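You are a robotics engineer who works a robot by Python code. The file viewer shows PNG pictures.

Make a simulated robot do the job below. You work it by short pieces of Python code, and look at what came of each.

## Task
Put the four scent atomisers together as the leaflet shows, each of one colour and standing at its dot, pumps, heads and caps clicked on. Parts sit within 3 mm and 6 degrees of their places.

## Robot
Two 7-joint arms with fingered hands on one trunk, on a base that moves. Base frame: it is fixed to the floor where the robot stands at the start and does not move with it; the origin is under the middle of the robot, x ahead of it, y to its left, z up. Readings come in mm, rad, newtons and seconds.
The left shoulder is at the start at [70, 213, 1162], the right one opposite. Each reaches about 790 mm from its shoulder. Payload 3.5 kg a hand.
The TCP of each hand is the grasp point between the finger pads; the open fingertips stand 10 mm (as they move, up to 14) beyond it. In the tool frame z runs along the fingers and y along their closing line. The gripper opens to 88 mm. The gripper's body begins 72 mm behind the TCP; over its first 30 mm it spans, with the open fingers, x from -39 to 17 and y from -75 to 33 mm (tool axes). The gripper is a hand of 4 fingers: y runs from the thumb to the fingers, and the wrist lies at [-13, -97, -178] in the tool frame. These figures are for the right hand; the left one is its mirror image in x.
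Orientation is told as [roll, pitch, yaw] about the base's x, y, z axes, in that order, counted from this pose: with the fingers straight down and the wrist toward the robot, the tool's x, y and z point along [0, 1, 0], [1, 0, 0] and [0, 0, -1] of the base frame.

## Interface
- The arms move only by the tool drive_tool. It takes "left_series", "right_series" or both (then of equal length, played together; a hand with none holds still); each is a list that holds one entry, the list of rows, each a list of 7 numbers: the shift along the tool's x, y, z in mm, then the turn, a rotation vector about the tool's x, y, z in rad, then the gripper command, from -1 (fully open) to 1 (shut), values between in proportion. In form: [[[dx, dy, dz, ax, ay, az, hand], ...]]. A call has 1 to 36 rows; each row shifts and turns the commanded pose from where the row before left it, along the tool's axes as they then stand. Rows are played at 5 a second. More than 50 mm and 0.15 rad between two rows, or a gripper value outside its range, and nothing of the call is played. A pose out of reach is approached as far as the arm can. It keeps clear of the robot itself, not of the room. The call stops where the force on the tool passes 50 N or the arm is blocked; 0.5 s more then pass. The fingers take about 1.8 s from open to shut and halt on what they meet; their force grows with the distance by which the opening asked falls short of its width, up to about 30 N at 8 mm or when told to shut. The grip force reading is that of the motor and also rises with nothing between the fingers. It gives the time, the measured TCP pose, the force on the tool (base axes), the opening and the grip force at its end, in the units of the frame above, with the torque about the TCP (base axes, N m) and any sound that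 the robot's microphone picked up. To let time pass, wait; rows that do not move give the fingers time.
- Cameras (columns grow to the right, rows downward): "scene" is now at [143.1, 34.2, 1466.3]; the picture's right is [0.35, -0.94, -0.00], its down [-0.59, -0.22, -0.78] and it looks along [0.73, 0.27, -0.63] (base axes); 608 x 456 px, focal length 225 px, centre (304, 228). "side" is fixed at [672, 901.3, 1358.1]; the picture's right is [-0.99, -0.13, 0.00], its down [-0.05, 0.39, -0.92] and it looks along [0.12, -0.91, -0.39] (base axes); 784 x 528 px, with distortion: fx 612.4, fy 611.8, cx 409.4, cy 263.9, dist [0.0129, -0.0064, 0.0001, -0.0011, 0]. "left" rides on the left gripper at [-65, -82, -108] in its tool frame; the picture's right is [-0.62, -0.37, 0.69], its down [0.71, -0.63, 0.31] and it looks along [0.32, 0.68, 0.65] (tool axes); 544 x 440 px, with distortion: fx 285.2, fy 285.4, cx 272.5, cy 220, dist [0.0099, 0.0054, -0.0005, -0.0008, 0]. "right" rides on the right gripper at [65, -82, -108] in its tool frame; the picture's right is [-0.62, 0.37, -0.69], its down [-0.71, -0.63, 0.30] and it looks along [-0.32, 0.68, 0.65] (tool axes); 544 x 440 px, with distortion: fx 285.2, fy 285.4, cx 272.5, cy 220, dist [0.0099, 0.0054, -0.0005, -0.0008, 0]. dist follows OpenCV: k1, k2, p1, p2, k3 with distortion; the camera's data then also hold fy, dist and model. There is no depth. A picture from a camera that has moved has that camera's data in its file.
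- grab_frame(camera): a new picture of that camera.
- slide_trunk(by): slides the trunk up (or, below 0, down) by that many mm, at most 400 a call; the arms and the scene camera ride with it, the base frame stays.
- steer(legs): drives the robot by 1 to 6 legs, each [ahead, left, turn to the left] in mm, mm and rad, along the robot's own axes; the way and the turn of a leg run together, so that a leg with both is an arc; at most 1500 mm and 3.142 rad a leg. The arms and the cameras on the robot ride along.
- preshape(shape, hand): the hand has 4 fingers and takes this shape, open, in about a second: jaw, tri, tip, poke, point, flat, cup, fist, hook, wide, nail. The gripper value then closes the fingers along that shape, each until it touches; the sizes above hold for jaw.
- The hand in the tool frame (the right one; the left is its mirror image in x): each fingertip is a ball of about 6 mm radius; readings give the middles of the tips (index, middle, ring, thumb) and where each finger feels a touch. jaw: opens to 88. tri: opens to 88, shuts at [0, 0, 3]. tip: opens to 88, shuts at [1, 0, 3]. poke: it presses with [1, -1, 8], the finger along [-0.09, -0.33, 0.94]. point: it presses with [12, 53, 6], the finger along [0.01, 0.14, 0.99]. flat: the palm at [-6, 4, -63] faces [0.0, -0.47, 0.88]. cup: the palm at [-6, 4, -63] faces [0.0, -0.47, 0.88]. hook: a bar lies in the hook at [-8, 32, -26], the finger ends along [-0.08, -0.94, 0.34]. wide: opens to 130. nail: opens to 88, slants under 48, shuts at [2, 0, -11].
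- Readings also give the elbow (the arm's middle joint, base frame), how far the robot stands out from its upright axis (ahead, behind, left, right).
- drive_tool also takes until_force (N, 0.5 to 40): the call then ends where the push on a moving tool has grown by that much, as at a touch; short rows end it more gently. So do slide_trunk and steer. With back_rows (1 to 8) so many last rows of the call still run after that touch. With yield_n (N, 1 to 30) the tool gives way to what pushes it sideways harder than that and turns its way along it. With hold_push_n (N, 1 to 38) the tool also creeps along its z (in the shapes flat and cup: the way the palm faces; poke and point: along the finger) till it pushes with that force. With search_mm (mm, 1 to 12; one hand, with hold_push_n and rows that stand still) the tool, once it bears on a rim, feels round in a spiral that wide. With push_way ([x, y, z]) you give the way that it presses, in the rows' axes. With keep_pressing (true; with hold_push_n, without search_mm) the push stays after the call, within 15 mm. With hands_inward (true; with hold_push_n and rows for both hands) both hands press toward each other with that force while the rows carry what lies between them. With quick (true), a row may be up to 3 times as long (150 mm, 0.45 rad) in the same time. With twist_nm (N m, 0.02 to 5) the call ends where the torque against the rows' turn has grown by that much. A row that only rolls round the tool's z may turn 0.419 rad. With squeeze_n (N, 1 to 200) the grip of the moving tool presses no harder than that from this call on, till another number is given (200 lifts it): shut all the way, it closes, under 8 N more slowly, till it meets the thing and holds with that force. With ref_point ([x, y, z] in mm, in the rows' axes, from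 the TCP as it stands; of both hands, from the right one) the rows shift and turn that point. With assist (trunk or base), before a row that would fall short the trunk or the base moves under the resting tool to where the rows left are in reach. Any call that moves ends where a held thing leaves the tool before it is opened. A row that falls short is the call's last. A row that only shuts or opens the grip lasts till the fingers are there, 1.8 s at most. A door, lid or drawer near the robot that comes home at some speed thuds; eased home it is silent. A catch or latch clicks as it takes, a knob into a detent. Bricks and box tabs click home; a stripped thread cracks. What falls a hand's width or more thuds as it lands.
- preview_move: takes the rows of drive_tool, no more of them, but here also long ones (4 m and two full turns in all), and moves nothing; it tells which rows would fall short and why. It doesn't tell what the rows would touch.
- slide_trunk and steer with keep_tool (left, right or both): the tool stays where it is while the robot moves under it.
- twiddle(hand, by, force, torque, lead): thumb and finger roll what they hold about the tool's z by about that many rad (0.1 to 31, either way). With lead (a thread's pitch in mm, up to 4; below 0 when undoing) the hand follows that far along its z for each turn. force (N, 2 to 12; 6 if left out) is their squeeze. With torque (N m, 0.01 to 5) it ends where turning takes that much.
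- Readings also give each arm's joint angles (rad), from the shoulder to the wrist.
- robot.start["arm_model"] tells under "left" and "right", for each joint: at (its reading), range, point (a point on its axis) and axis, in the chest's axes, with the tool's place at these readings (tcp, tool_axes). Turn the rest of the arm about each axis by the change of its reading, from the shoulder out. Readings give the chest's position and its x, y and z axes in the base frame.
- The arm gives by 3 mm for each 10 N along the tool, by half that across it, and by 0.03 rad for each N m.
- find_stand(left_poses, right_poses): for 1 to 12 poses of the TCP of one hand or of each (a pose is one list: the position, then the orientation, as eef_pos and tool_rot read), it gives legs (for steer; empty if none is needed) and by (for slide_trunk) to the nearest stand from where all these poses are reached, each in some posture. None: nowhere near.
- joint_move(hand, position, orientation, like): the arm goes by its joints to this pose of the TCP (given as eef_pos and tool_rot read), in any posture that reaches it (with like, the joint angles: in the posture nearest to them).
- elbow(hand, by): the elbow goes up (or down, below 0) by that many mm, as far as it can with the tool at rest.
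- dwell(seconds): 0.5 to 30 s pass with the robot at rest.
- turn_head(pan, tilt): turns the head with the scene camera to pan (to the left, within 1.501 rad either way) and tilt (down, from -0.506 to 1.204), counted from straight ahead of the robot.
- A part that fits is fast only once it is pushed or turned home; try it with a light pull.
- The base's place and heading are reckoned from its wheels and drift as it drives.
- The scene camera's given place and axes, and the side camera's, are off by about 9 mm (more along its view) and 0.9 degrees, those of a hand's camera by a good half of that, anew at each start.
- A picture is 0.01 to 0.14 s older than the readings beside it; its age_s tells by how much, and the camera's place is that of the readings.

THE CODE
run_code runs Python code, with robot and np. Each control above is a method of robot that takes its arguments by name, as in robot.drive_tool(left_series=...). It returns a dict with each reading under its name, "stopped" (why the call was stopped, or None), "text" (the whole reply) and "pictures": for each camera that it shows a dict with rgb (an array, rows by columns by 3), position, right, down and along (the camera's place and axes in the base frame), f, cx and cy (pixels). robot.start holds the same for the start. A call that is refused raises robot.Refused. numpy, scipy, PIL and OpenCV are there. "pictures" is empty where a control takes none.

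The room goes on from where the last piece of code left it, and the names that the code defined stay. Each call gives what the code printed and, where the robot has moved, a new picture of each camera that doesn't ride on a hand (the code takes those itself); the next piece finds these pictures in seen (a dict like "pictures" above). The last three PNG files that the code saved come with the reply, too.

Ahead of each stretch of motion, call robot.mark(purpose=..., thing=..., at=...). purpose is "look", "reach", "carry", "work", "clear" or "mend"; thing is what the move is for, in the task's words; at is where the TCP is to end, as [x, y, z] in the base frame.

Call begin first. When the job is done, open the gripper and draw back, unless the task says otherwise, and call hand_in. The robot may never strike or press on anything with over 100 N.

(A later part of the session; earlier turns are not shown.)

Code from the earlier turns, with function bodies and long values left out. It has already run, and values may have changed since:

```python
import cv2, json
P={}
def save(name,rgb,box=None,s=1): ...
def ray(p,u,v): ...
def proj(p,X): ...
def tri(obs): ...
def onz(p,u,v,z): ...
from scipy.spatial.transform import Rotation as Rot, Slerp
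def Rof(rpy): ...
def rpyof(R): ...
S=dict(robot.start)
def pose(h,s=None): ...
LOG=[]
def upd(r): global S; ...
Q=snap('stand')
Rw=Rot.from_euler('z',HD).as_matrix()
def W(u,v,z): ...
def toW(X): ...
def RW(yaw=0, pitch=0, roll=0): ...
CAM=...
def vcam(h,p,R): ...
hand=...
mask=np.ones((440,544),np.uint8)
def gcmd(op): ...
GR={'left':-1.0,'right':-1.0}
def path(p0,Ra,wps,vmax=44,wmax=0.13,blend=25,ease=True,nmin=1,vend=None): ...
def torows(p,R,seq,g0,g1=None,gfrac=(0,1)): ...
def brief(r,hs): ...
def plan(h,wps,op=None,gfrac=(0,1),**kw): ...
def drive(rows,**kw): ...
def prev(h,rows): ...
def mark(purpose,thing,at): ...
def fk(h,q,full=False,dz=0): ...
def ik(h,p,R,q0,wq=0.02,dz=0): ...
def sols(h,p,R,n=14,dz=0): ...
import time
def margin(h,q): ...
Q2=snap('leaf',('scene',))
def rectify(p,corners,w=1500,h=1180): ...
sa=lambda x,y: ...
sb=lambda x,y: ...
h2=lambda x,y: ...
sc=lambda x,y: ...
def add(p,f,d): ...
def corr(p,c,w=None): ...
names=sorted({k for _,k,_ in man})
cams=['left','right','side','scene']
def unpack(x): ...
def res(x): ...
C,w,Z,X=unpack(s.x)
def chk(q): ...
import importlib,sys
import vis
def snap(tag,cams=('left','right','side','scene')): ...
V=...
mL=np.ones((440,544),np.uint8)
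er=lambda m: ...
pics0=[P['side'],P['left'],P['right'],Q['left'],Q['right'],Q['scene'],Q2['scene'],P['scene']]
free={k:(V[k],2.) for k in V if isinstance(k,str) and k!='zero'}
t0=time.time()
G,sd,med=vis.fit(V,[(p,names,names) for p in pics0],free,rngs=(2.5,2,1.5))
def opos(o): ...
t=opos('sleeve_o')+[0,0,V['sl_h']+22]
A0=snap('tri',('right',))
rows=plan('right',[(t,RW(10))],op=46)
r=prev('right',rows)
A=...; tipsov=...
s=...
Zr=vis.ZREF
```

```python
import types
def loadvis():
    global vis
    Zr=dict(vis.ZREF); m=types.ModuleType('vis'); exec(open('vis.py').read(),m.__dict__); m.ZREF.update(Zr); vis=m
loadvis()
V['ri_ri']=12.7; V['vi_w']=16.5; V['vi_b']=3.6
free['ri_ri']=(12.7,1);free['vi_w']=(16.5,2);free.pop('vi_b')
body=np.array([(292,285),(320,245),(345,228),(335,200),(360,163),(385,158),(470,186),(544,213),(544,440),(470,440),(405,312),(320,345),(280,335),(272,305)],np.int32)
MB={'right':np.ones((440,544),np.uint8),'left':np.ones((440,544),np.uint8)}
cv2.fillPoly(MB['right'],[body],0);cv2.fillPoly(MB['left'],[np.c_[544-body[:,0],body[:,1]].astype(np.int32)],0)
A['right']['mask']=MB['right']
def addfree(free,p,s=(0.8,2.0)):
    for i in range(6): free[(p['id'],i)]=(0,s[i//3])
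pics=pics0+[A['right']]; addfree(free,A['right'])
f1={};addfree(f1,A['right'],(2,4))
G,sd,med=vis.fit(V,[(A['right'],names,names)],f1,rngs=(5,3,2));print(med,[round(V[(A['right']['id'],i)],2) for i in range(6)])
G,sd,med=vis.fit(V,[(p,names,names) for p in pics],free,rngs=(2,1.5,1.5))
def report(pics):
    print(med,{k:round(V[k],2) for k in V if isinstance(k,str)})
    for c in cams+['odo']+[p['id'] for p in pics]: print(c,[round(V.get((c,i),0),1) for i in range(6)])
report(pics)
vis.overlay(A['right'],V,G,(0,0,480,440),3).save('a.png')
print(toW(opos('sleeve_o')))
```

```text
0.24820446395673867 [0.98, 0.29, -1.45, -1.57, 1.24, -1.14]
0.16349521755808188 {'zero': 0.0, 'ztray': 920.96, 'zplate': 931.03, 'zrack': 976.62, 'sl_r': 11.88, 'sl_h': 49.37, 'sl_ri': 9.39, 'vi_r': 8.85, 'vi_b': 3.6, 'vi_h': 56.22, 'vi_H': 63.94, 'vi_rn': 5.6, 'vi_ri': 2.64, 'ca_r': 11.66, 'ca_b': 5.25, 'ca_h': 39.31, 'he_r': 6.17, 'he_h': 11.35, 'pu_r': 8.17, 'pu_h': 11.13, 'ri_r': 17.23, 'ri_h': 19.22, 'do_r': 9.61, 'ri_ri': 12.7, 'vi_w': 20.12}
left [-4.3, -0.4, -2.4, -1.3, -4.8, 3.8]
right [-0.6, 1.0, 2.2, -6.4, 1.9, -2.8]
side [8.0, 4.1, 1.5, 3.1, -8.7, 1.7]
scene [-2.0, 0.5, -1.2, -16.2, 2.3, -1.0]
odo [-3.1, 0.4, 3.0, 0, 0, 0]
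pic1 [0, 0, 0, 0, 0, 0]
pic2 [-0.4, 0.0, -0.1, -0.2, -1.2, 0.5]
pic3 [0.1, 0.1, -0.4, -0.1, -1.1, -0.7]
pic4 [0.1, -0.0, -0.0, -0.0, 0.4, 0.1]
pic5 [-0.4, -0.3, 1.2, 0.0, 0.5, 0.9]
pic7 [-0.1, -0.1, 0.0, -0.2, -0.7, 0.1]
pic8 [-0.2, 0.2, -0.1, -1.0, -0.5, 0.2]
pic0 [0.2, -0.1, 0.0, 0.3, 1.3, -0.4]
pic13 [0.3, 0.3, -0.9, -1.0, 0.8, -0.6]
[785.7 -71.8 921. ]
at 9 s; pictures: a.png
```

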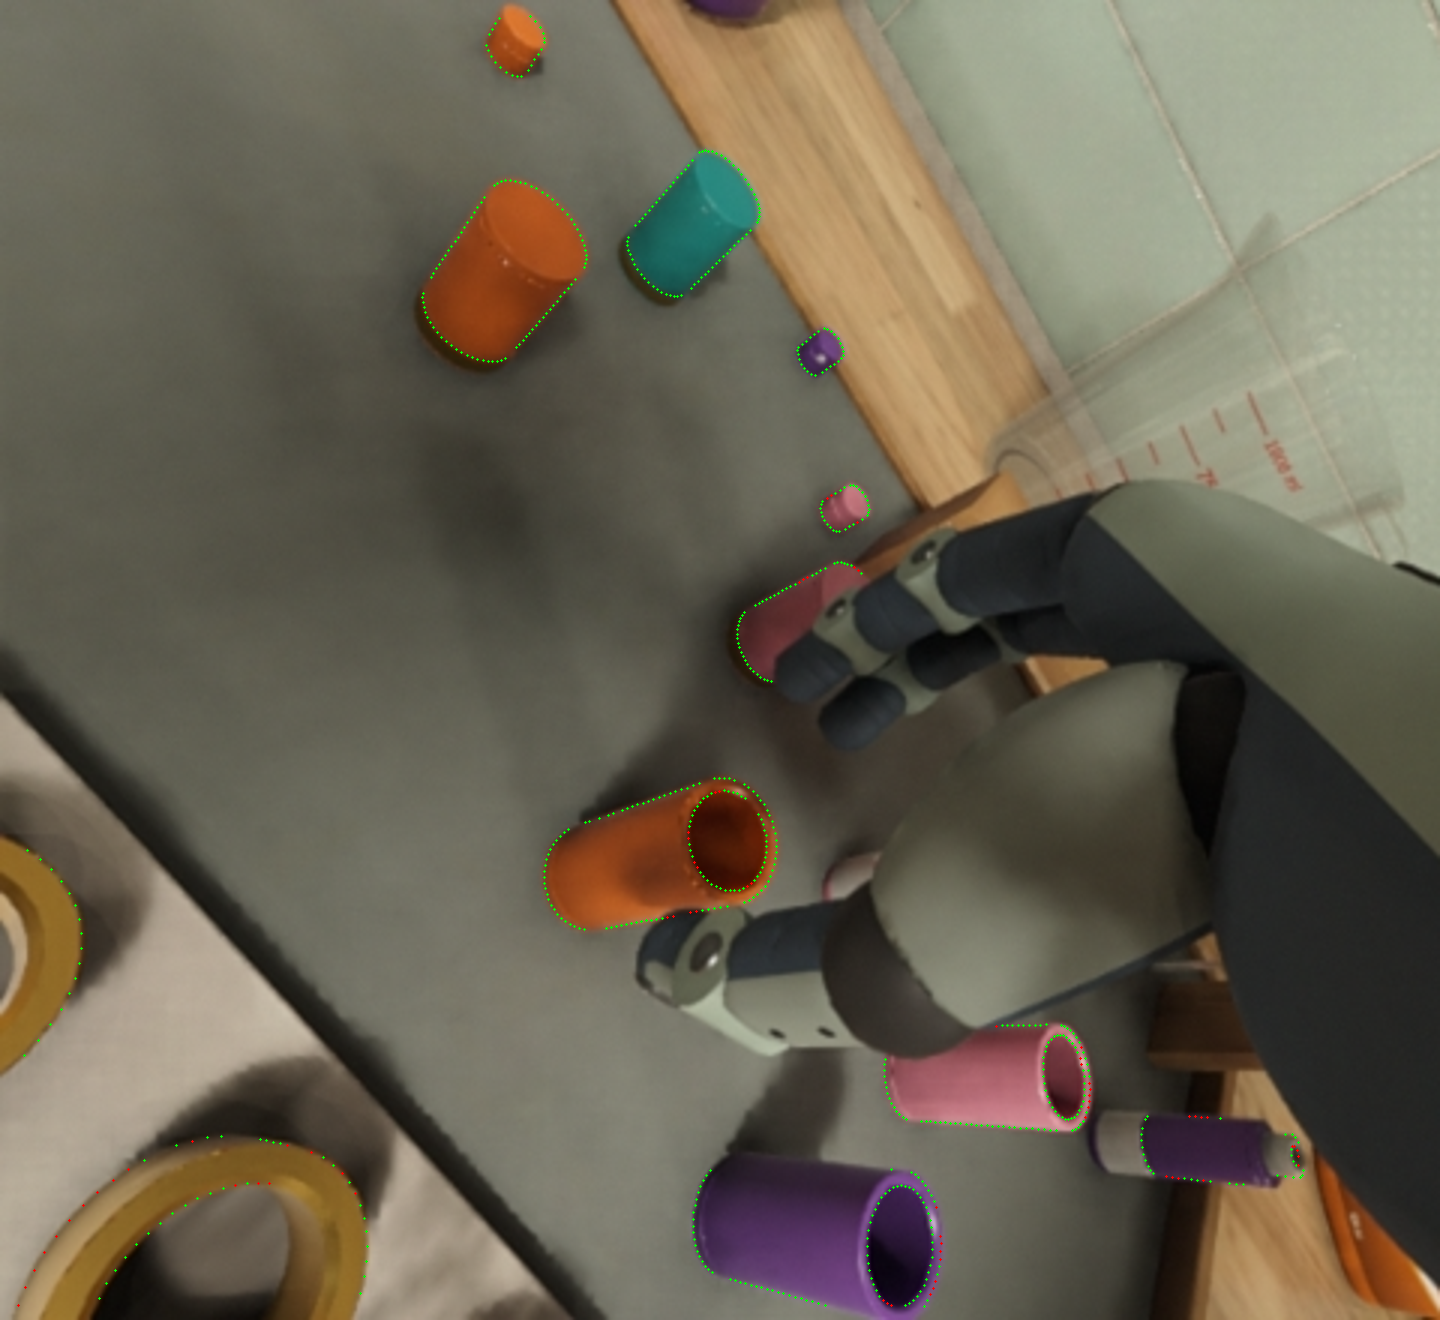

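```python
def mkHE(h,adj=(0,0,0)):
    t,Ar=CAM[h];An=Rot.from_matrix(Ar.T).as_matrix();c=np.array([V[(h,i)] for i in range(6)])
    return t+An@(c[:3]+np.array(adj)),An@vis.rv(c[3:]*1e-3)
HE={'right':mkHE('right',(1.2,0.6,0)),'left':mkHE('left')}
def tcp_from(p):
    pos,Ac=vis.campose(p,V);t,Ah=HE[p['cam']];R=Ac@Ah.T
    return pos-R@t,R
def show(nm,p,R): print(nm,np.round(toW(p),2).tolist(),np.round(np.degrees(rpyof(Rw.T@R)),2).tolist())
pe,Re=tcp_from(A['right']);show('vision tcp',pe,Re);show('reading',*pose('right'))
def rowsfrom(h,start,wps,op=None,gfrac=(0,1),**kw):
    p,R=start
    return torows(p,R,path(p,R,wps,**kw),GR[h],None if op is None else gcmd(op),gfrac)
t=opos('sleeve_o')+[0,0,V['sl_h']-8]
mark('reach','orange sleeve',t)
rows=rowsfrom('right',(pe,Re),[(t+[0,0,14],RW(10)),(t,None)],op=36,vmax=14,blend=8)
print(len(rows))
drive({'right':rows})
B=snap('pre_so',('right',));B['right']['mask']=MB['right']
f1={};addfree(f1,B['right'],(1.5,3));G,sd,med=vis.fit(V,[(B['right'],names,names)],f1,rngs=(4,2,1.5));print(med,[round(V[(B['right']['id'],i)],2) for i in range(6)]);chk(B)
show('vision tcp',*tcp_from(B['right']));print('target',toW(t),S['right_fingertips'])
tipsov(B['right'],'right',4,(130,130,430,420),G).save('a.png')
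```

```text
vision tcp [783.41, -67.62, 992.0] [0.1, -0.05, 10.07]
reading [783.97, -68.91, 992.4] [0.29, 0.0, 10.08]
3
t=9.8 right W=[785.81, -73.93, 962.6] rpy=[0.17, 0.0, 10.08] F=[-0.4, 0.4, 0.5] M=[0.01, -0.02, -0.01] open=36.3 gf=0.1 stop=None
   >> right joints allow a turn about the tool's z of: [1.047, -3.491]
0.20729067289972725 [-1.18, -1.65, -1.08, -0.54, 0.72, -1.46]
right [62.72, -82.35, -108.61] [-1.07, -0.89, -0.98] [ 682.7  126.5 1071.4] [782.8 100.9 962.6]
vision tcp [785.24, -72.98, 963.14] [0.11, -0.08, 10.09]
target [785.7 -71.8 962.3] [[8.2, 22.8, 3.4], [-7.3, 23.3, 3.2], [-21.0, -6.5, -46.1], [-0.6, -24.4, 1.6]]
at 10 s; pictures: scene, side, a.png
```

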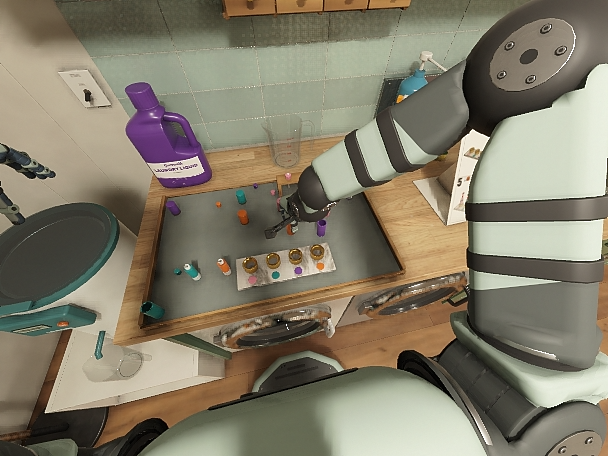

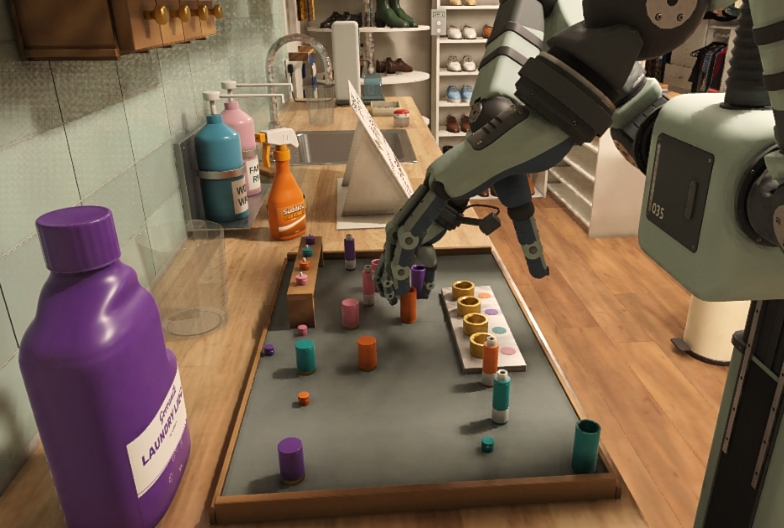

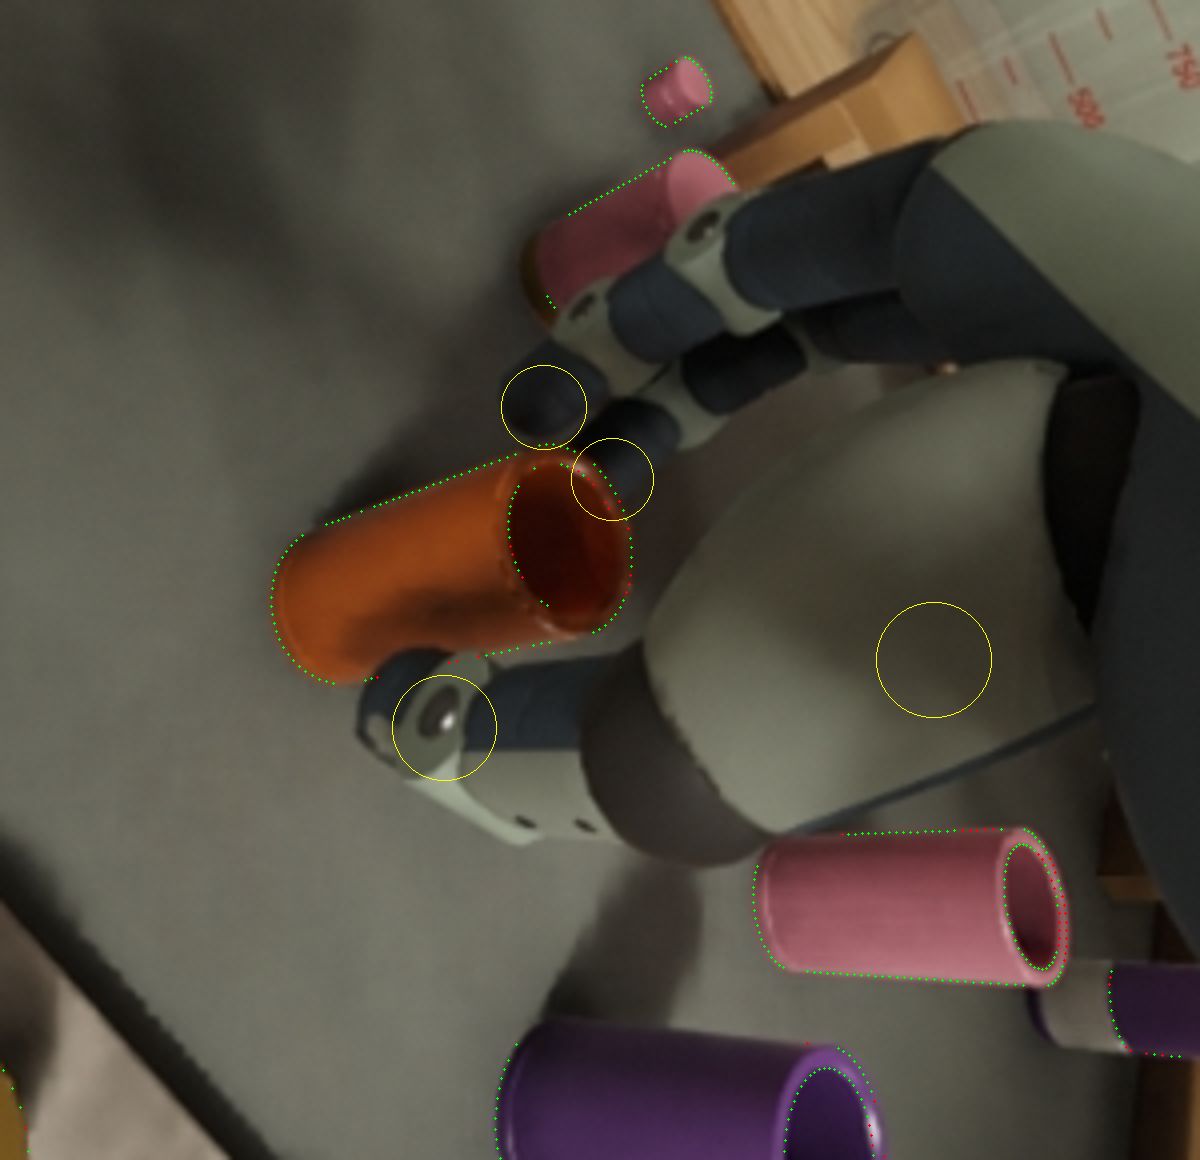

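```python
r=drive({'right':[[0,0,0,0,0,0,1.0]]},squeeze_n=12)
print(r['text'])
B2=snap('grip_so',('right','side'));B2['right']['mask']=MB['right']
def register(p,objs,skip=(),s=(1.5,3),rngs=(5,3,2,1.5),hide=None):
    if p['cam'] in MB and 'mask' not in p: p['mask']=MB[p['cam']]
    f1={};addfree(f1,p,s);os_=[o for o in objs if o not in skip]
    G,sd,med=vis.fit(V,[(p,os_,hide or objs)],f1,rngs=rngs)
    print(p['cam'],'reg med %.2f n=%d'%(med,sum(len(g['ph']) for g in G)),'corr',[round(V[(p['id'],i)],1) for i in range(6)],'sd',[round(float(sd[(p['id'],i)]),2) for i in range(3)])
    return G
G=register(B2['right'],names,['sleeve_o']);pe,Re=tcp_from(B2['right']);show('vision tcp',pe,Re)
o='sleeve_o';c0=opos(o)
fr={(o,0):(V[(o,0)],2),(o,1):(V[(o,1)],2),(o,2):(0,0.3),(o,3):(0,30),(o,4):(0,30)}
G2,sd,med=vis.fit(V,[(B2['right'],[o],names),(B2['side'],[o],names)],fr,rngs=(4,2,1.5))
c,Ro=vis.opose(o,V);print('moved',toW(c-c0),'tilt mrad',V[(o,3)],V[(o,4)],sd)
print('in tool: bottom',Re.T@(c-pe),'top',Re.T@(c+Ro[:,2]*V['sl_h']-pe))
tipsov(B2['right'],'right',4,(130,130,430,420),G+G2).save('a.png')
```

```text
t=11.1 right W=[785.83, -73.84, 963.4] rpy=[-0.34, 0.23, 10.03] F=[0.0, -1.0, -0.6] M=[0.0, -0.01, 0.01] open=19.7 gf=11.9 stop=None
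   >> right joints allow a turn about the tool's z of: [1.047, -3.491]
    right_touch [[5.8, 9.4, 2.6], [-5.8, 11.0, 2.5], None, [-1.5, -10.8, 1.9]]
time: 11.1
left_eef_pos: [676.6, 495.6, 1179.3]
left_tool_rot: [-0.002, 0.001, 0.224]
left_ft_force: [-0.1, -0.1, -0.2]
left_mean force: [-0.13, -0.26, 0.28]
left_moment: [-0.01, 0.0, -0.01]
left_opening: 87.6
left_grasp_force: 0.2
left_shape: jaw
left_fingertips: [[-5.2, 48.7, 1.8], [9.2, 49.4, 3.2], [23.6, 49.8, -0.5], [-0.7, -50.4, 0.9]]
left_joint angles: [2.831, -0.192, -0.934, 1.871, -0.923, -0.436, -0.056]
left_elbow: [436.8, 267.5, 1436.7]
right_eef_pos: [782.8, 101.0, 963.4]
right_tool_rot: [-0.006, 0.004, 0.397]
right_ft_force: [0.0, -1.0, -0.6]
right_mean force: [0.08, -0.1, 0.19]
right_moment: [0.0, -0.01, 0.01]
right_opening: 19.7
right_grasp_force: 11.9
right_shape: tri
right_fingertips: [[6.7, 14.9, 2.6], [-6.5, 15.9, 3.3], [-21.0, -6.5, -46.1], [0.0, -15.9, 2.4]]
right_touch: [[5.8, 9.4, 2.6], [-5.8, 11.0, 2.5], -, [-1.5, -10.8, 1.9]]
right_joint angles: [2.436, 0.101, 0.66, 2.108, 0.578, 0.218, 0.068]
right_elbow: [624.8, -106.2, 1371.7]
right joints allow a turn about the tool's z of: [1.047, -3.491]
trunk travel left (down, up): [-725.0, 115.0]
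robot x, y, heading: [301.0, 52.9, 0.222]
stands out: [529.0, 265.0, 401.0, 295.0]
chest position: [304.1, 53.2, 1161.4]
chest axes: [[0.9752, 0.2215, -0.0027], [-0.2215, 0.9752, -0.0006], [0.0025, 0.0012, 1.0]]
head pan, tilt: [-0.22, 0.949]
right reg med 0.19 n=601 corr [-0.1, -0.6, -0.4, 1.0, 2.6, 0.1] sd [0.13, 0.11, 0.05]
vision tcp [785.7, -73.27, 963.51] [-0.39, 0.12, 10.09]
moved [-0.2 -0.   0. ] tilt mrad 5.8170607823909135 -6.940401572556448 {('sleeve_o', 0): np.float64(0.1280195831541272), ('sleeve_o', 1): np.float64(0.10340765145108988), ('sleeve_o', 2): np.float64(0.1639477387966898), ('sleeve_o', 3): np.float64(3.0079283238504075), ('sleeve_o', 4): np.float64(3.529758105343521)}
in tool: bottom [ 1.7  0.2 42.5] top [ 1.3 -0.4 -6.8]
at 11 s; pictures: scene, side, a.png
```

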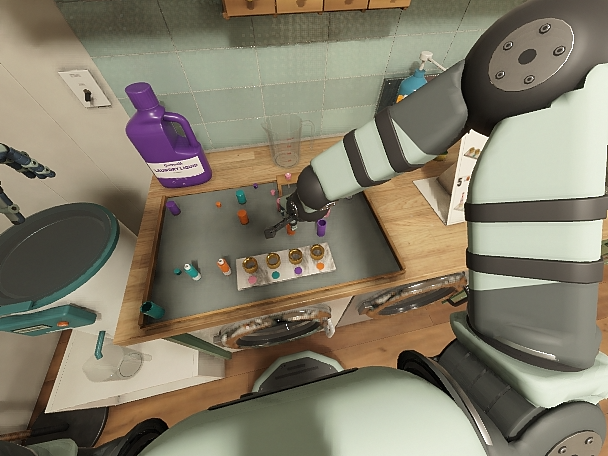

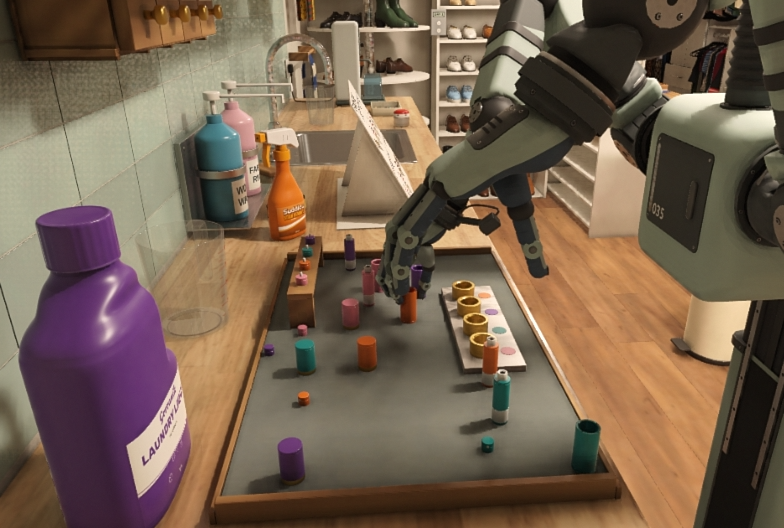

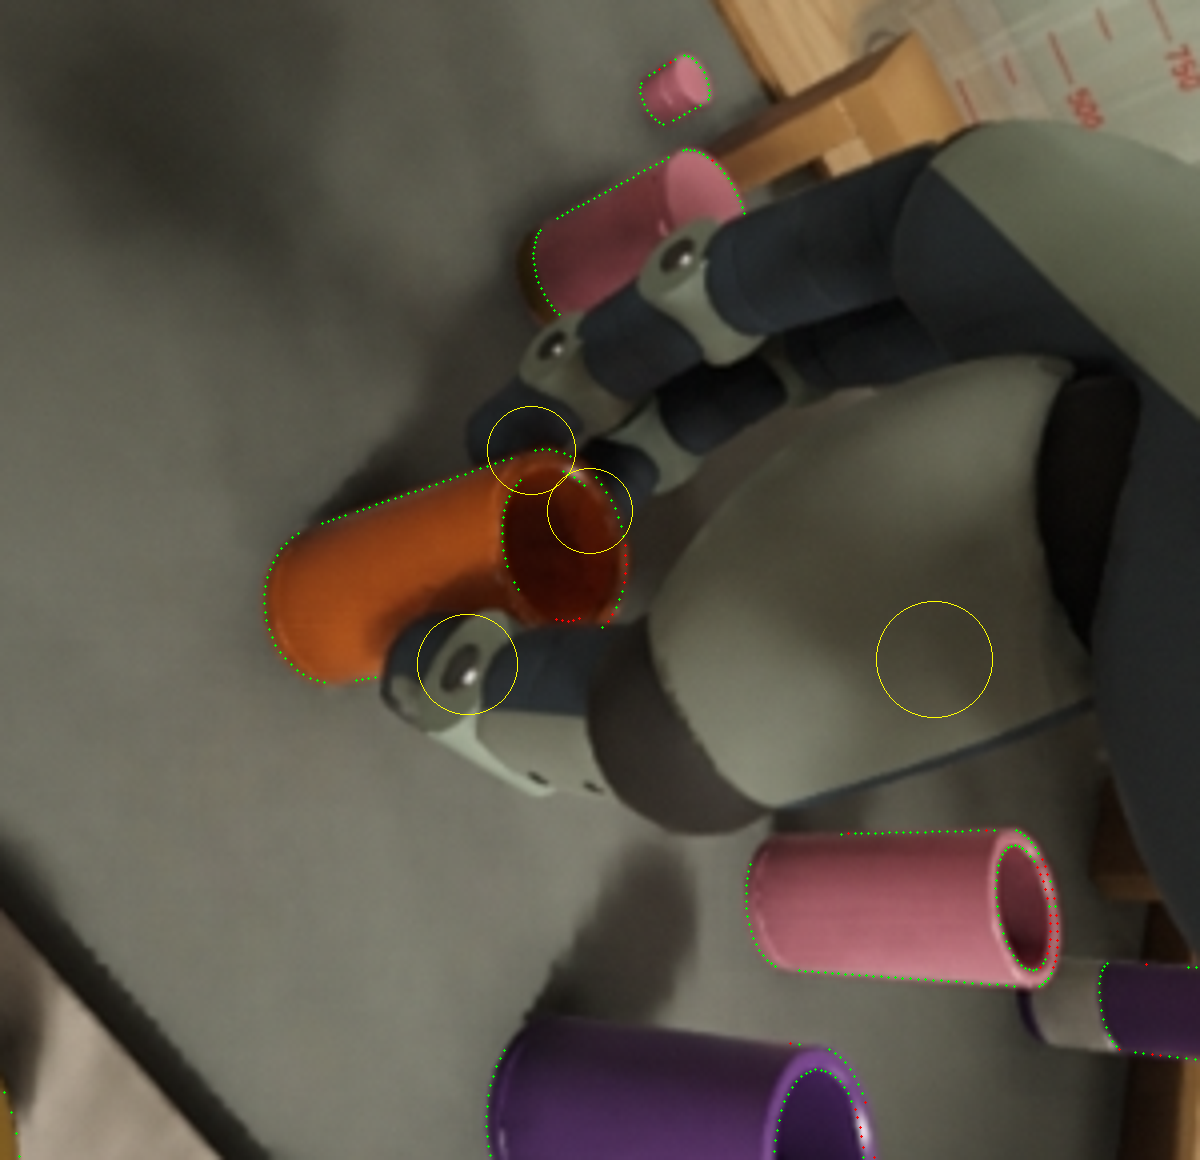

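```python
for ring in('ring_o','ring_u','ring_p'):
  for yaw in(-15,0,15,30,45,60):
    o=[]
    for z in(974,1000,1060):
        c=opos(ring);c[2]=z
        q,e=ik('right',c,RW(yaw),S['right_joint angles']);o.append((np.round(q,2).tolist(),round(float(e),1)))
    print(ring,yaw,o[0],o[2])
```

```text
ring_o -15 ([2.54, 0.05, 0.85, 2.45, 0.97, 0.17, 0.83], 0.0) ([2.8, 0.2, 0.92, 2.4, 0.96, -0.14, 0.65], 0.0)
ring_o 0 ([2.38, 0.32, 0.98, 2.49, 1.1, 0.32, 0.48], 0.0) ([2.72, 0.4, 0.98, 2.45, 0.99, -0.03, 0.35], 0.0)
ring_o 15 ([2.39, 0.5, 0.91, 2.5, 0.91, 0.37, 0.03], 0.0) ([2.58, 0.62, 1.1, 2.45, 1.03, 0.02, -0.02], 0.0)
ring_o 30 ([2.56, 0.5, 0.58, 2.48, 0.45, 0.32, -0.44], 0.0) ([2.46, 0.79, 1.19, 2.43, 1.0, -0.01, -0.4], 0.0)
ring_o 45 ([2.61, 0.5, 0.4, 2.42, 0.17, 0.17, -0.82], 0.0) ([2.74, 0.72, 0.72, 2.38, 0.54, -0.14, -0.72], 0.0)
ring_o 60 ([2.65, 0.35, 0.17, 2.34, -0.18, -0.03, -1.08], 0.0) ([2.8, 0.66, 0.52, 2.3, 0.28, -0.3, -0.99], 0.0)
ring_u -15 ([2.25, 0.05, 1.2, 2.3, 1.38, 0.11, 0.87], 0.0) ([2.59, 0.12, 1.19, 2.27, 1.22, -0.18, 0.71], 0.0)
ring_u 0 ([2.53, 0.0, 0.9, 2.39, 0.86, 0.22, 0.62], 0.0) ([2.73, 0.18, 1.02, 2.34, 0.91, -0.08, 0.48], 0.0)
ring_u 15 ([2.45, 0.2, 0.9, 2.42, 0.81, 0.33, 0.22], 0.0) ([2.71, 0.31, 0.97, 2.37, 0.79, -0.0, 0.16], 0.0)
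ring_u 30 ([2.45, 0.34, 0.81, 2.41, 0.6, 0.33, -0.22], 0.0) ([2.69, 0.44, 0.91, 2.37, 0.65, -0.0, -0.2], 0.0)
ring_u 45 ([2.46, 0.43, 0.7, 2.37, 0.38, 0.23, -0.63], 0.0) ([2.71, 0.49, 0.77, 2.33, 0.43, -0.08, -0.54], 0.0)
ring_u 60 ([2.48, 0.44, 0.57, 2.31, 0.15, 0.05, -0.96], 0.0) ([2.68, 0.53, 0.71, 2.27, 0.3, -0.22, -0.84], 0.0)
ring_p -15 ([2.53, -0.4, 1.06, 1.96, 0.99, -0.16, 0.93], 0.0) ([2.73, -0.28, 1.13, 1.93, 0.99, -0.38, 0.79], 0.0)
ring_p 0 ([2.54, -0.31, 1.03, 2.07, 0.87, 0.0, 0.72], 0.0) ([2.74, -0.18, 1.1, 2.03, 0.86, -0.23, 0.6], 0.0)
ring_p 15 ([2.53, -0.21, 0.98, 2.14, 0.72, 0.14, 0.44], 0.0) ([2.72, -0.08, 1.06, 2.1, 0.72, -0.12, 0.35], 0.0)
ring_p 30 ([2.49, -0.1, 0.92, 2.17, 0.56, 0.22, 0.09], 0.0) ([2.69, 0.03, 1.0, 2.13, 0.57, -0.06, 0.05], 0.0)
ring_p 45 ([2.44, 0.02, 0.86, 2.16, 0.38, 0.2, -0.3], 0.0) ([2.64, 0.12, 0.95, 2.13, 0.42, -0.07, -0.27], 0.0)
ring_p 60 ([2.39, 0.1, 0.8, 2.12, 0.22, 0.09, -0.65], 0.0) ([2.59, 0.19, 0.89, 2.09, 0.27, -0.16, -0.58], 0.0)
at 11 s; pictures: none, as the robot has not moved
```

```python
HELD={}
def sethold(h,o,tp):
    c,Ro=vis.opose(o,V);HELD[h]=dict(o=o,c=tp[1].T@(c-tp[0]),a=tp[1].T@Ro[:,2])
    print('held',o,'origin in tool',np.round(HELD[h]['c'],2).tolist(),'tilt deg',np.round(np.degrees(HELD[h]['a'][:2]),2).tolist())
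def align(a,b):
    v=np.cross(a,b);s=np.linalg.norm(v)
    return np.eye(3) if s<1e-9 else Rot.from_rotvec(v/s*np.arctan2(s,a@b)).as_matrix()
def posefor(h,c,Rn,axis=(0,0,1.)):
    H=HELD[h];R=align(Rn@H['a'],np.array(axis,float))@Rn
    return np.array(c)-R@H['c'],R
def setobj(o,c,a=(0,0,1.)):
    V[(o,0)],V[(o,1)]=float(c[0]),float(c[1]);V[(o,2)]=float(c[2]-sum(V[k] for k in vis.ZREF[o]))
    w=Rot.from_matrix(align(np.array([0,0,1.]),np.array(a,float))).as_rotvec()*1e3;V[(o,3)],V[(o,4)]=float(w[0]),float(w[1])
def predict(h,tp):
    H=HELD[h];setobj(H['o'],tp[0]+tp[1]@H['c'],tp[1]@H['a'])
def objinfo(o):
    c,Ro=vis.opose(o,V);return f"{o} W={np.round(toW(c),2).tolist()} tilt(u,v)deg={np.round(np.degrees(toW(Ro[:,2])[:2]),2).tolist()}"
V[(o,3)]=V[(o,4)]=0.; sethold('right','sleeve_o',(pe,Re))
ring=opos('ring_o');t,Rt=posefor('right',ring+[0,0,V['ri_h']+7],RW(48))
mark('carry','orange sleeve',t)
rows=rowsfrom('right',(pe,Re),[(pe+[0,0,42],None),(t+[0,0,6],Rt),(t,Rt)],vmax=32,blend=22)
r=prev('right',rows)
if 'short' not in r['text']:
    drive({'right':rows})
    Cc=snap('hov_ring_o',('right','side'))
    predict('right',pose('right'))
    G=register(Cc['right'],names,['sleeve_o']);pe,Re=tcp_from(Cc['right']);show('vision tcp',pe,Re);show('target',t,Rt)
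    predict('right',(pe,Re));print(objinfo(o))
    fr={(o,i):(V[(o,i)],(1.5,1.5,1,20,20)[i]) for i in range(5)}
    G2,sd,med=vis.fit(V,[(Cc['right'],[o],names),(Cc['side'],[o],names)],fr,rngs=(4,2,1.5));print(objinfo(o),objinfo('ring_o'),med)
    vis.overlay(Cc['right'],V,G+G2,(0,0,480,440),3).save('a.png');vis.overlay(Cc['side'],V,G2,(400,200,540,320),8).save('b.png')
```

```text
Traceback (most recent call last):
  File "code21", line 19, in <module>
    V[(o,3)]=V[(o,4)]=0.; sethold('right','sleeve_o',(pe,Re))
    ~^^^^^^^
TypeError: unhashable type: 'list'
at 11 s; pictures: none, as the robot has not moved
```

```python
o='sleeve_o'
V[(o,3)]=V[(o,4)]=0.; sethold('right','sleeve_o',(pe,Re))
ring=opos('ring_o');t,Rt=posefor('right',ring+[0,0,V['ri_h']+7],RW(48))
mark('carry','orange sleeve',t)
rows=rowsfrom('right',(pe,Re),[(pe+[0,0,42],None),(t+[0,0,6],Rt),(t,Rt)],vmax=32,blend=22)
r=prev('right',rows)
if 'short' not in r['text']:
    drive({'right':rows})
    Cc=snap('hov_ring_o',('right','side'))
    predict('right',pose('right'))
    G=register(Cc['right'],names,['sleeve_o']);pe,Re=tcp_from(Cc['right']);show('vision tcp',pe,Re);show('target',t,Rt)
    predict('right',(pe,Re));print(objinfo(o))
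    fr={(o,i):(V[(o,i)],(1.5,1.5,1,20,20)[i]) for i in range(5)}
    G2,sd,med=vis.fit(V,[(Cc['right'],[o],names),(Cc['side'],[o],names)],fr,rngs=(4,2,1.5));print(objinfo(o),objinfo('ring_o'),med)
    vis.overlay(Cc['right'],V,G+G2,(0,0,480,440),3).save('a.png');vis.overlay(Cc['side'],V,G2,(400,200,540,320),8).save('b.png')
```

```text
held sleeve_o origin in tool [1.74, 0.16, 42.54] tilt deg [-0.39, -0.12]
9 rows: every row is in reach
right fingertips at the last pose, as now bent (base frame): [[708.0, 47.0, 997.0], [721.0, 41.0, 997.0], [722.0, 15.0, 1046.0], [699.0, 17.0, 997.0]]
t=13.3 right W=[696.61, -126.18, 999.3] rpy=[-0.06, 0.0, 47.78] F=[1.1, 0.4, -0.1] M=[0.0, 0.0, 0.02] open=19.0 gf=10.4 stop=None
   >> right joints allow a turn about the tool's z of: [2.094, -2.618]
    right_touch [[6.5, 10.9, 2.9], [-5.8, 11.6, 1.5], None, [-0.4, -10.6, 2.3]]
right reg med 0.21 n=884 corr [2.0, -1.2, 2.2, -0.3, 3.3, -0.1] sd [0.14, 0.11, 0.07]
vision tcp [697.8, -124.23, 999.49] [-0.24, -0.14, 47.66]
target [696.73, -123.92, 999.8] [-0.39, 0.12, 48.0]
sleeve_o W=[696.82, -122.99, 956.95] tilt(u,v)deg=[-0.07, -0.29]
sleeve_o W=[697.18, -123.28, 958.08] tilt(u,v)deg=[-0.69, 0.52] ring_o W=[695.69, -122.9, 931.03] tilt(u,v)deg=[0.0, 0.0] 0.14845716380045174
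at 13 s; pictures: scene, side, a.png, b.png
```

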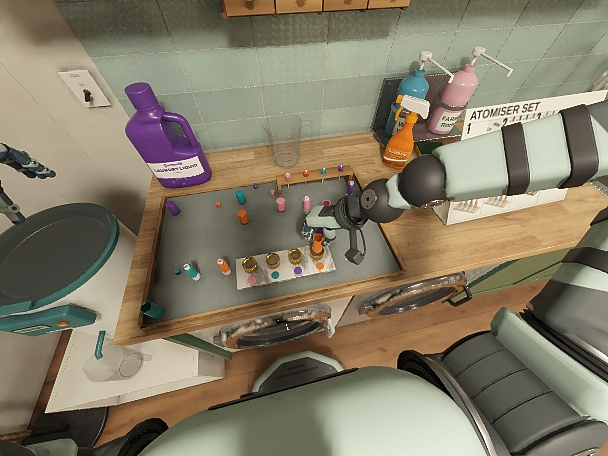

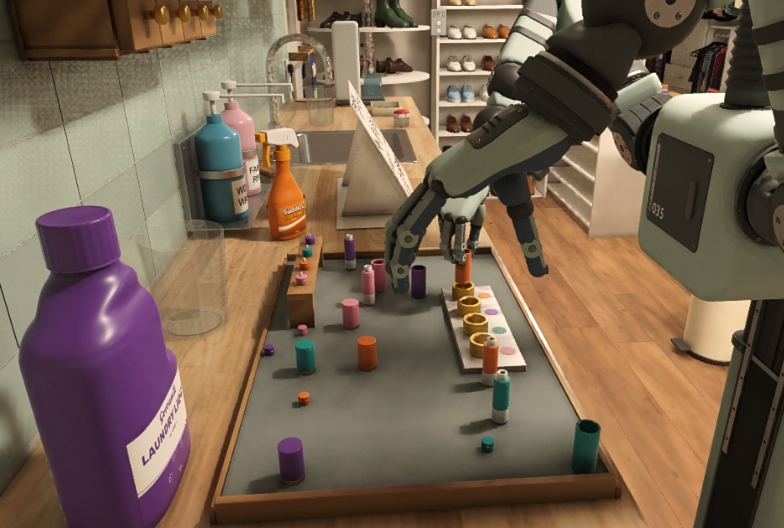

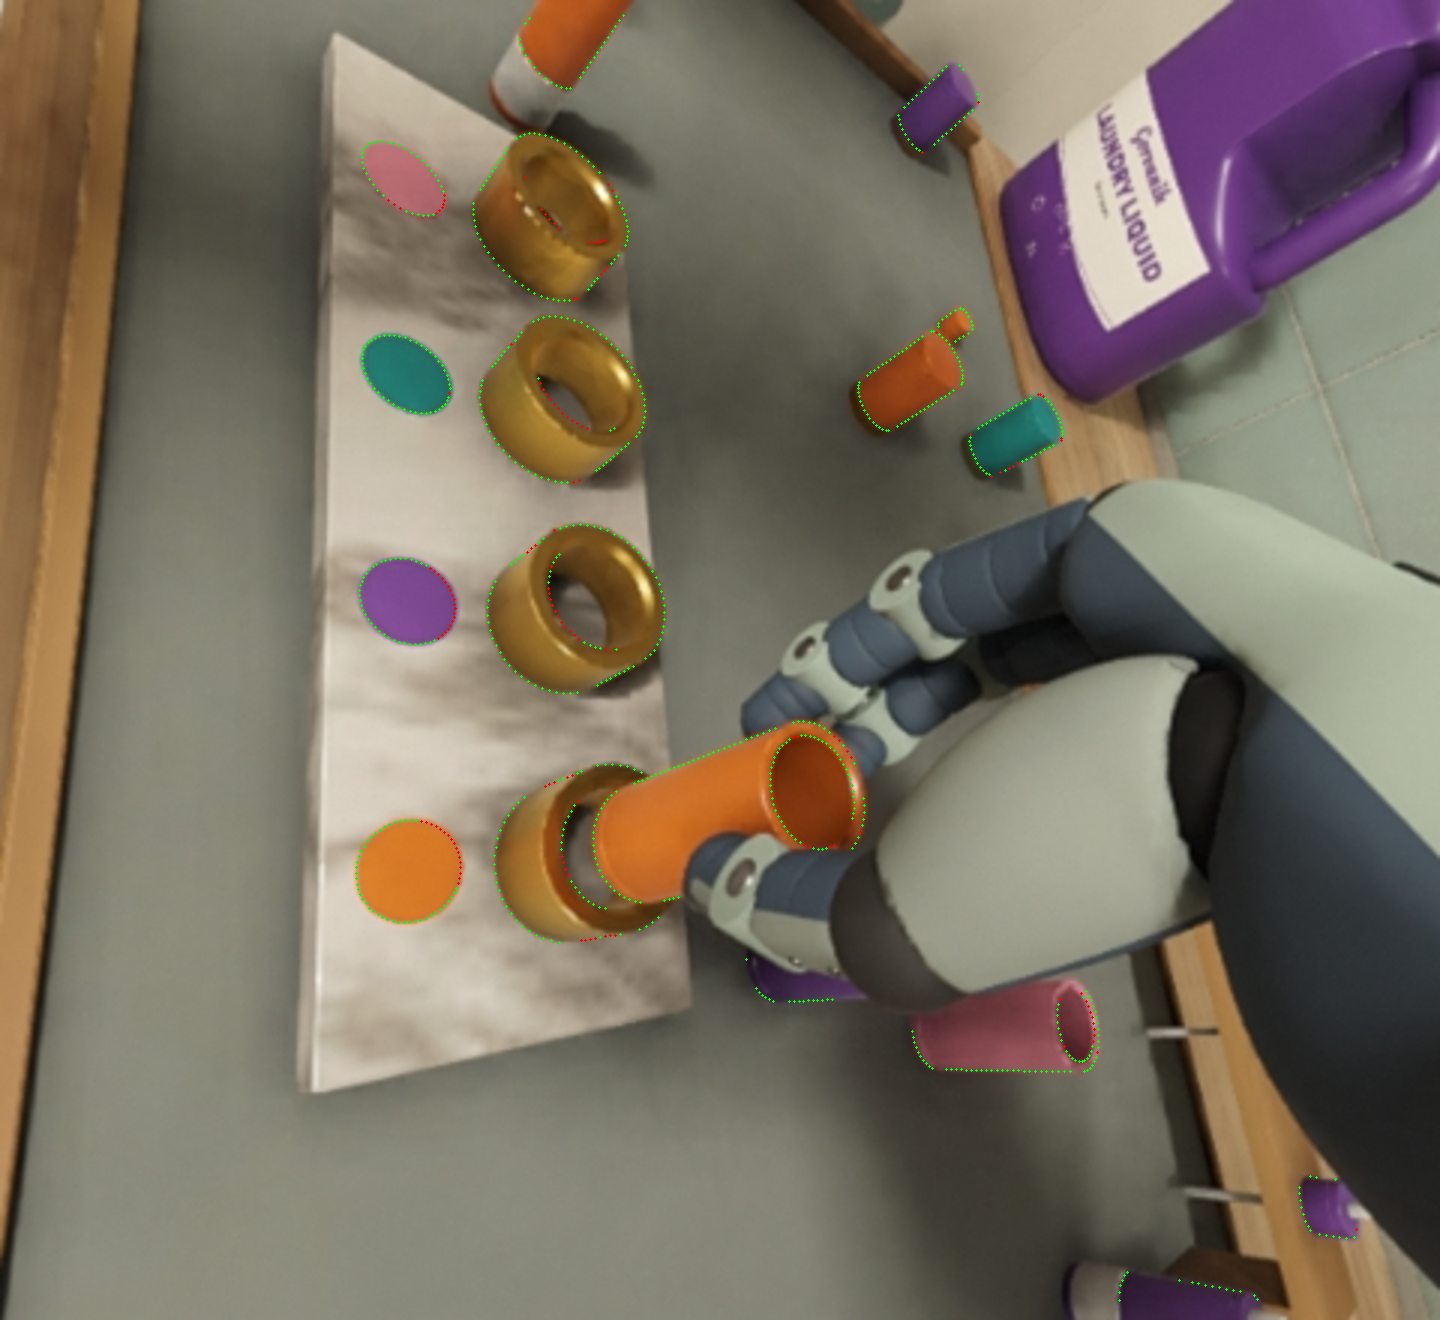

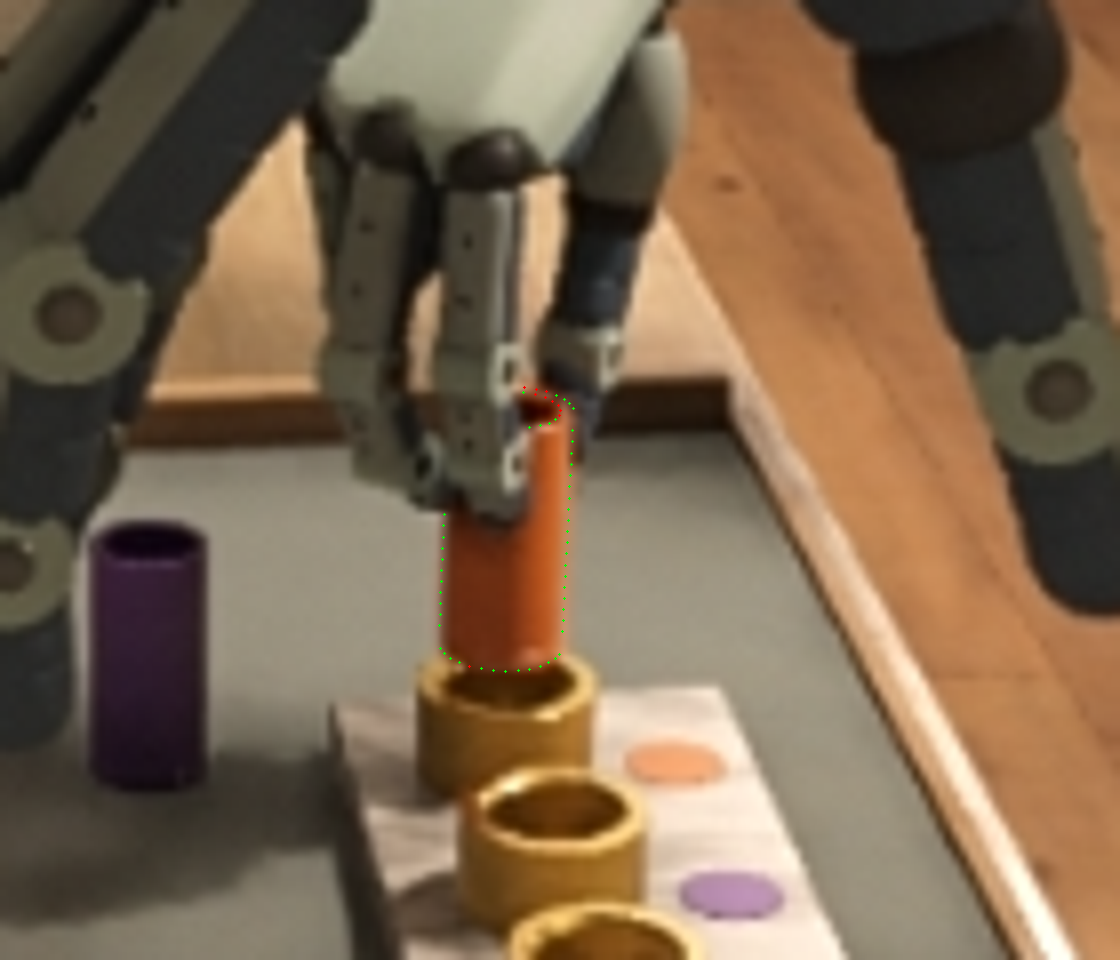

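```python
def clone(a,b):
    vis.ZREF[b]=list(vis.ZREF[a])
    for i in range(5): V[(b,i)]=V.get((a,i),0.)
clone('sleeve_o','sleeve_0o');setobj('sleeve_0o',W(785.7,-71.8,V['ztray']))
n0=[k if k!='sleeve_o' else 'sleeve_0o' for k in names]
for i in(0,1): free.pop(('sleeve_o',i));free[('sleeve_0o',i)]=(V[('sleeve_0o',i)],5)
for p in(B['right'],Cc['right']): addfree(free,p,(1.3,2.0))
for p in pics[1:]: addfree(free,p,(1.3,2.0))
nn=[k for k in names if k!='sleeve_o']
views=[(p,n0,n0) for p in pics+[B['right']]]+[(Cc['right'],nn,names)]
G,sd,med=vis.fit(V,views,free,rngs=(2,1.5,1.5))
report(pics+[B['right'],Cc['right']])
for k in names:
    if k[:3] in('rin','dot'): print(objinfo(k))
HE={'right':mkHE('right',(1.2,0.6,0)),'left':mkHE('left')}
Gx=register(B2['right'],n0,['sleeve_0o']);tp=tcp_from(B2['right']);sethold('right','sleeve_0o',tp);HELD['right']['o']='sleeve_o'
pe,Re=tcp_from(Cc['right']);predict('right',(pe,Re));print('pred',objinfo(o))
for vs in([Cc['right']],[Cc['right'],Cc['side']]):
    predict('right',(pe,Re))
    fr={(o,i):(V[(o,i)],(1.5,1.5,0.3,15,15)[i]) for i in range(5)}
    G2,sd,med=vis.fit(V,[(p,[o],names) for p in vs],fr,rngs=(3,2,1.5));print(objinfo(o),med)
vis.overlay(Cc['right'],V,G+G2,(100,20,320,340),4).save('a.png')
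```

```text
0.16466468336601106 {'zero': 0.0, 'ztray': 920.94, 'zplate': 931.02, 'zrack': 976.72, 'sl_r': 11.92, 'sl_h': 49.29, 'sl_ri': 9.38, 'vi_r': 8.86, 'vi_b': 3.6, 'vi_h': 56.57, 'vi_H': 63.98, 'vi_rn': 5.61, 'vi_ri': 2.65, 'ca_r': 11.67, 'ca_b': 5.31, 'ca_h': 39.34, 'he_r': 6.17, 'he_h': 11.35, 'pu_r': 8.16, 'pu_h': 11.3, 'ri_r': 17.24, 'ri_h': 19.28, 'do_r': 9.8, 'ri_ri': 12.79, 'vi_w': 20.12}
left [-3.5, -1.0, -2.4, -0.2, -4.1, 3.9]
right [0.3, 1.3, 2.3, -7.7, 3.1, -3.1]
side [8.1, 3.8, 3.0, 3.4, -8.8, 2.5]
scene [-1.1, 0.2, -1.6, -16.7, 3.3, -0.7]
odo [-3.0, 0.2, 3.2, 0, 0, 0]
pic1 [0, 0, 0, 0, 0, 0]
pic2 [-0.9, -0.0, -0.2, -0.2, -1.0, 0.7]
pic3 [0.2, 0.2, -0.6, -0.2, -1.8, -0.5]
pic4 [0.2, -0.2, -0.2, 0.1, 0.4, -0.1]
pic5 [-0.5, -0.1, 1.4, -0.3, 0.1, 0.2]
pic7 [-0.2, -0.1, 0.0, -0.3, -0.4, 0.1]
pic8 [-0.3, 0.2, -0.0, -0.6, -0.1, 0.2]
pic0 [0.4, -0.2, -0.1, 0.1, 0.8, -0.3]
pic13 [0.2, 1.2, -0.8, -0.6, 0.2, -0.0]
pic16 [-1.3, -0.9, -1.0, -0.4, 0.3, -0.8]
pic19 [1.5, -0.2, 1.3, 0.3, 1.7, 0.6]
dot_o W=[661.85, -124.3, 931.02] tilt(u,v)deg=[0.0, 0.0]
dot_p W=[662.66, 43.3, 931.02] tilt(u,v)deg=[0.0, 0.0]
dot_t W=[662.43, -12.65, 931.02] tilt(u,v)deg=[0.0, 0.0]
dot_u W=[662.09, -68.51, 931.02] tilt(u,v)deg=[0.0, 0.0]
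ring_o W=[695.62, -124.51, 931.02] tilt(u,v)deg=[0.0, 0.0]
ring_p W=[696.62, 43.18, 931.02] tilt(u,v)deg=[0.0, 0.0]
ring_t W=[696.3, -12.88, 931.02] tilt(u,v)deg=[0.0, 0.0]
ring_u W=[696.03, -68.8, 931.02] tilt(u,v)deg=[0.0, 0.0]
right reg med 0.19 n=600 corr [-0.2, 0.3, -0.3, 1.4, 1.8, 0.8] sd [0.13, 0.11, 0.05]
held sleeve_0o origin in tool [0.57, 0.52, 42.05] tilt deg [-0.32, -0.13]
pred sleeve_o W=[696.81, -124.53, 957.12] tilt(u,v)deg=[-0.03, -0.29]
sleeve_o W=[697.5, -124.88, 957.49] tilt(u,v)deg=[-0.33, 0.66] 0.13665450418621516
sleeve_o W=[697.25, -124.92, 957.86] tilt(u,v)deg=[-0.44, 0.58] 0.1587862495981782
at 13 s; pictures: a.png
```

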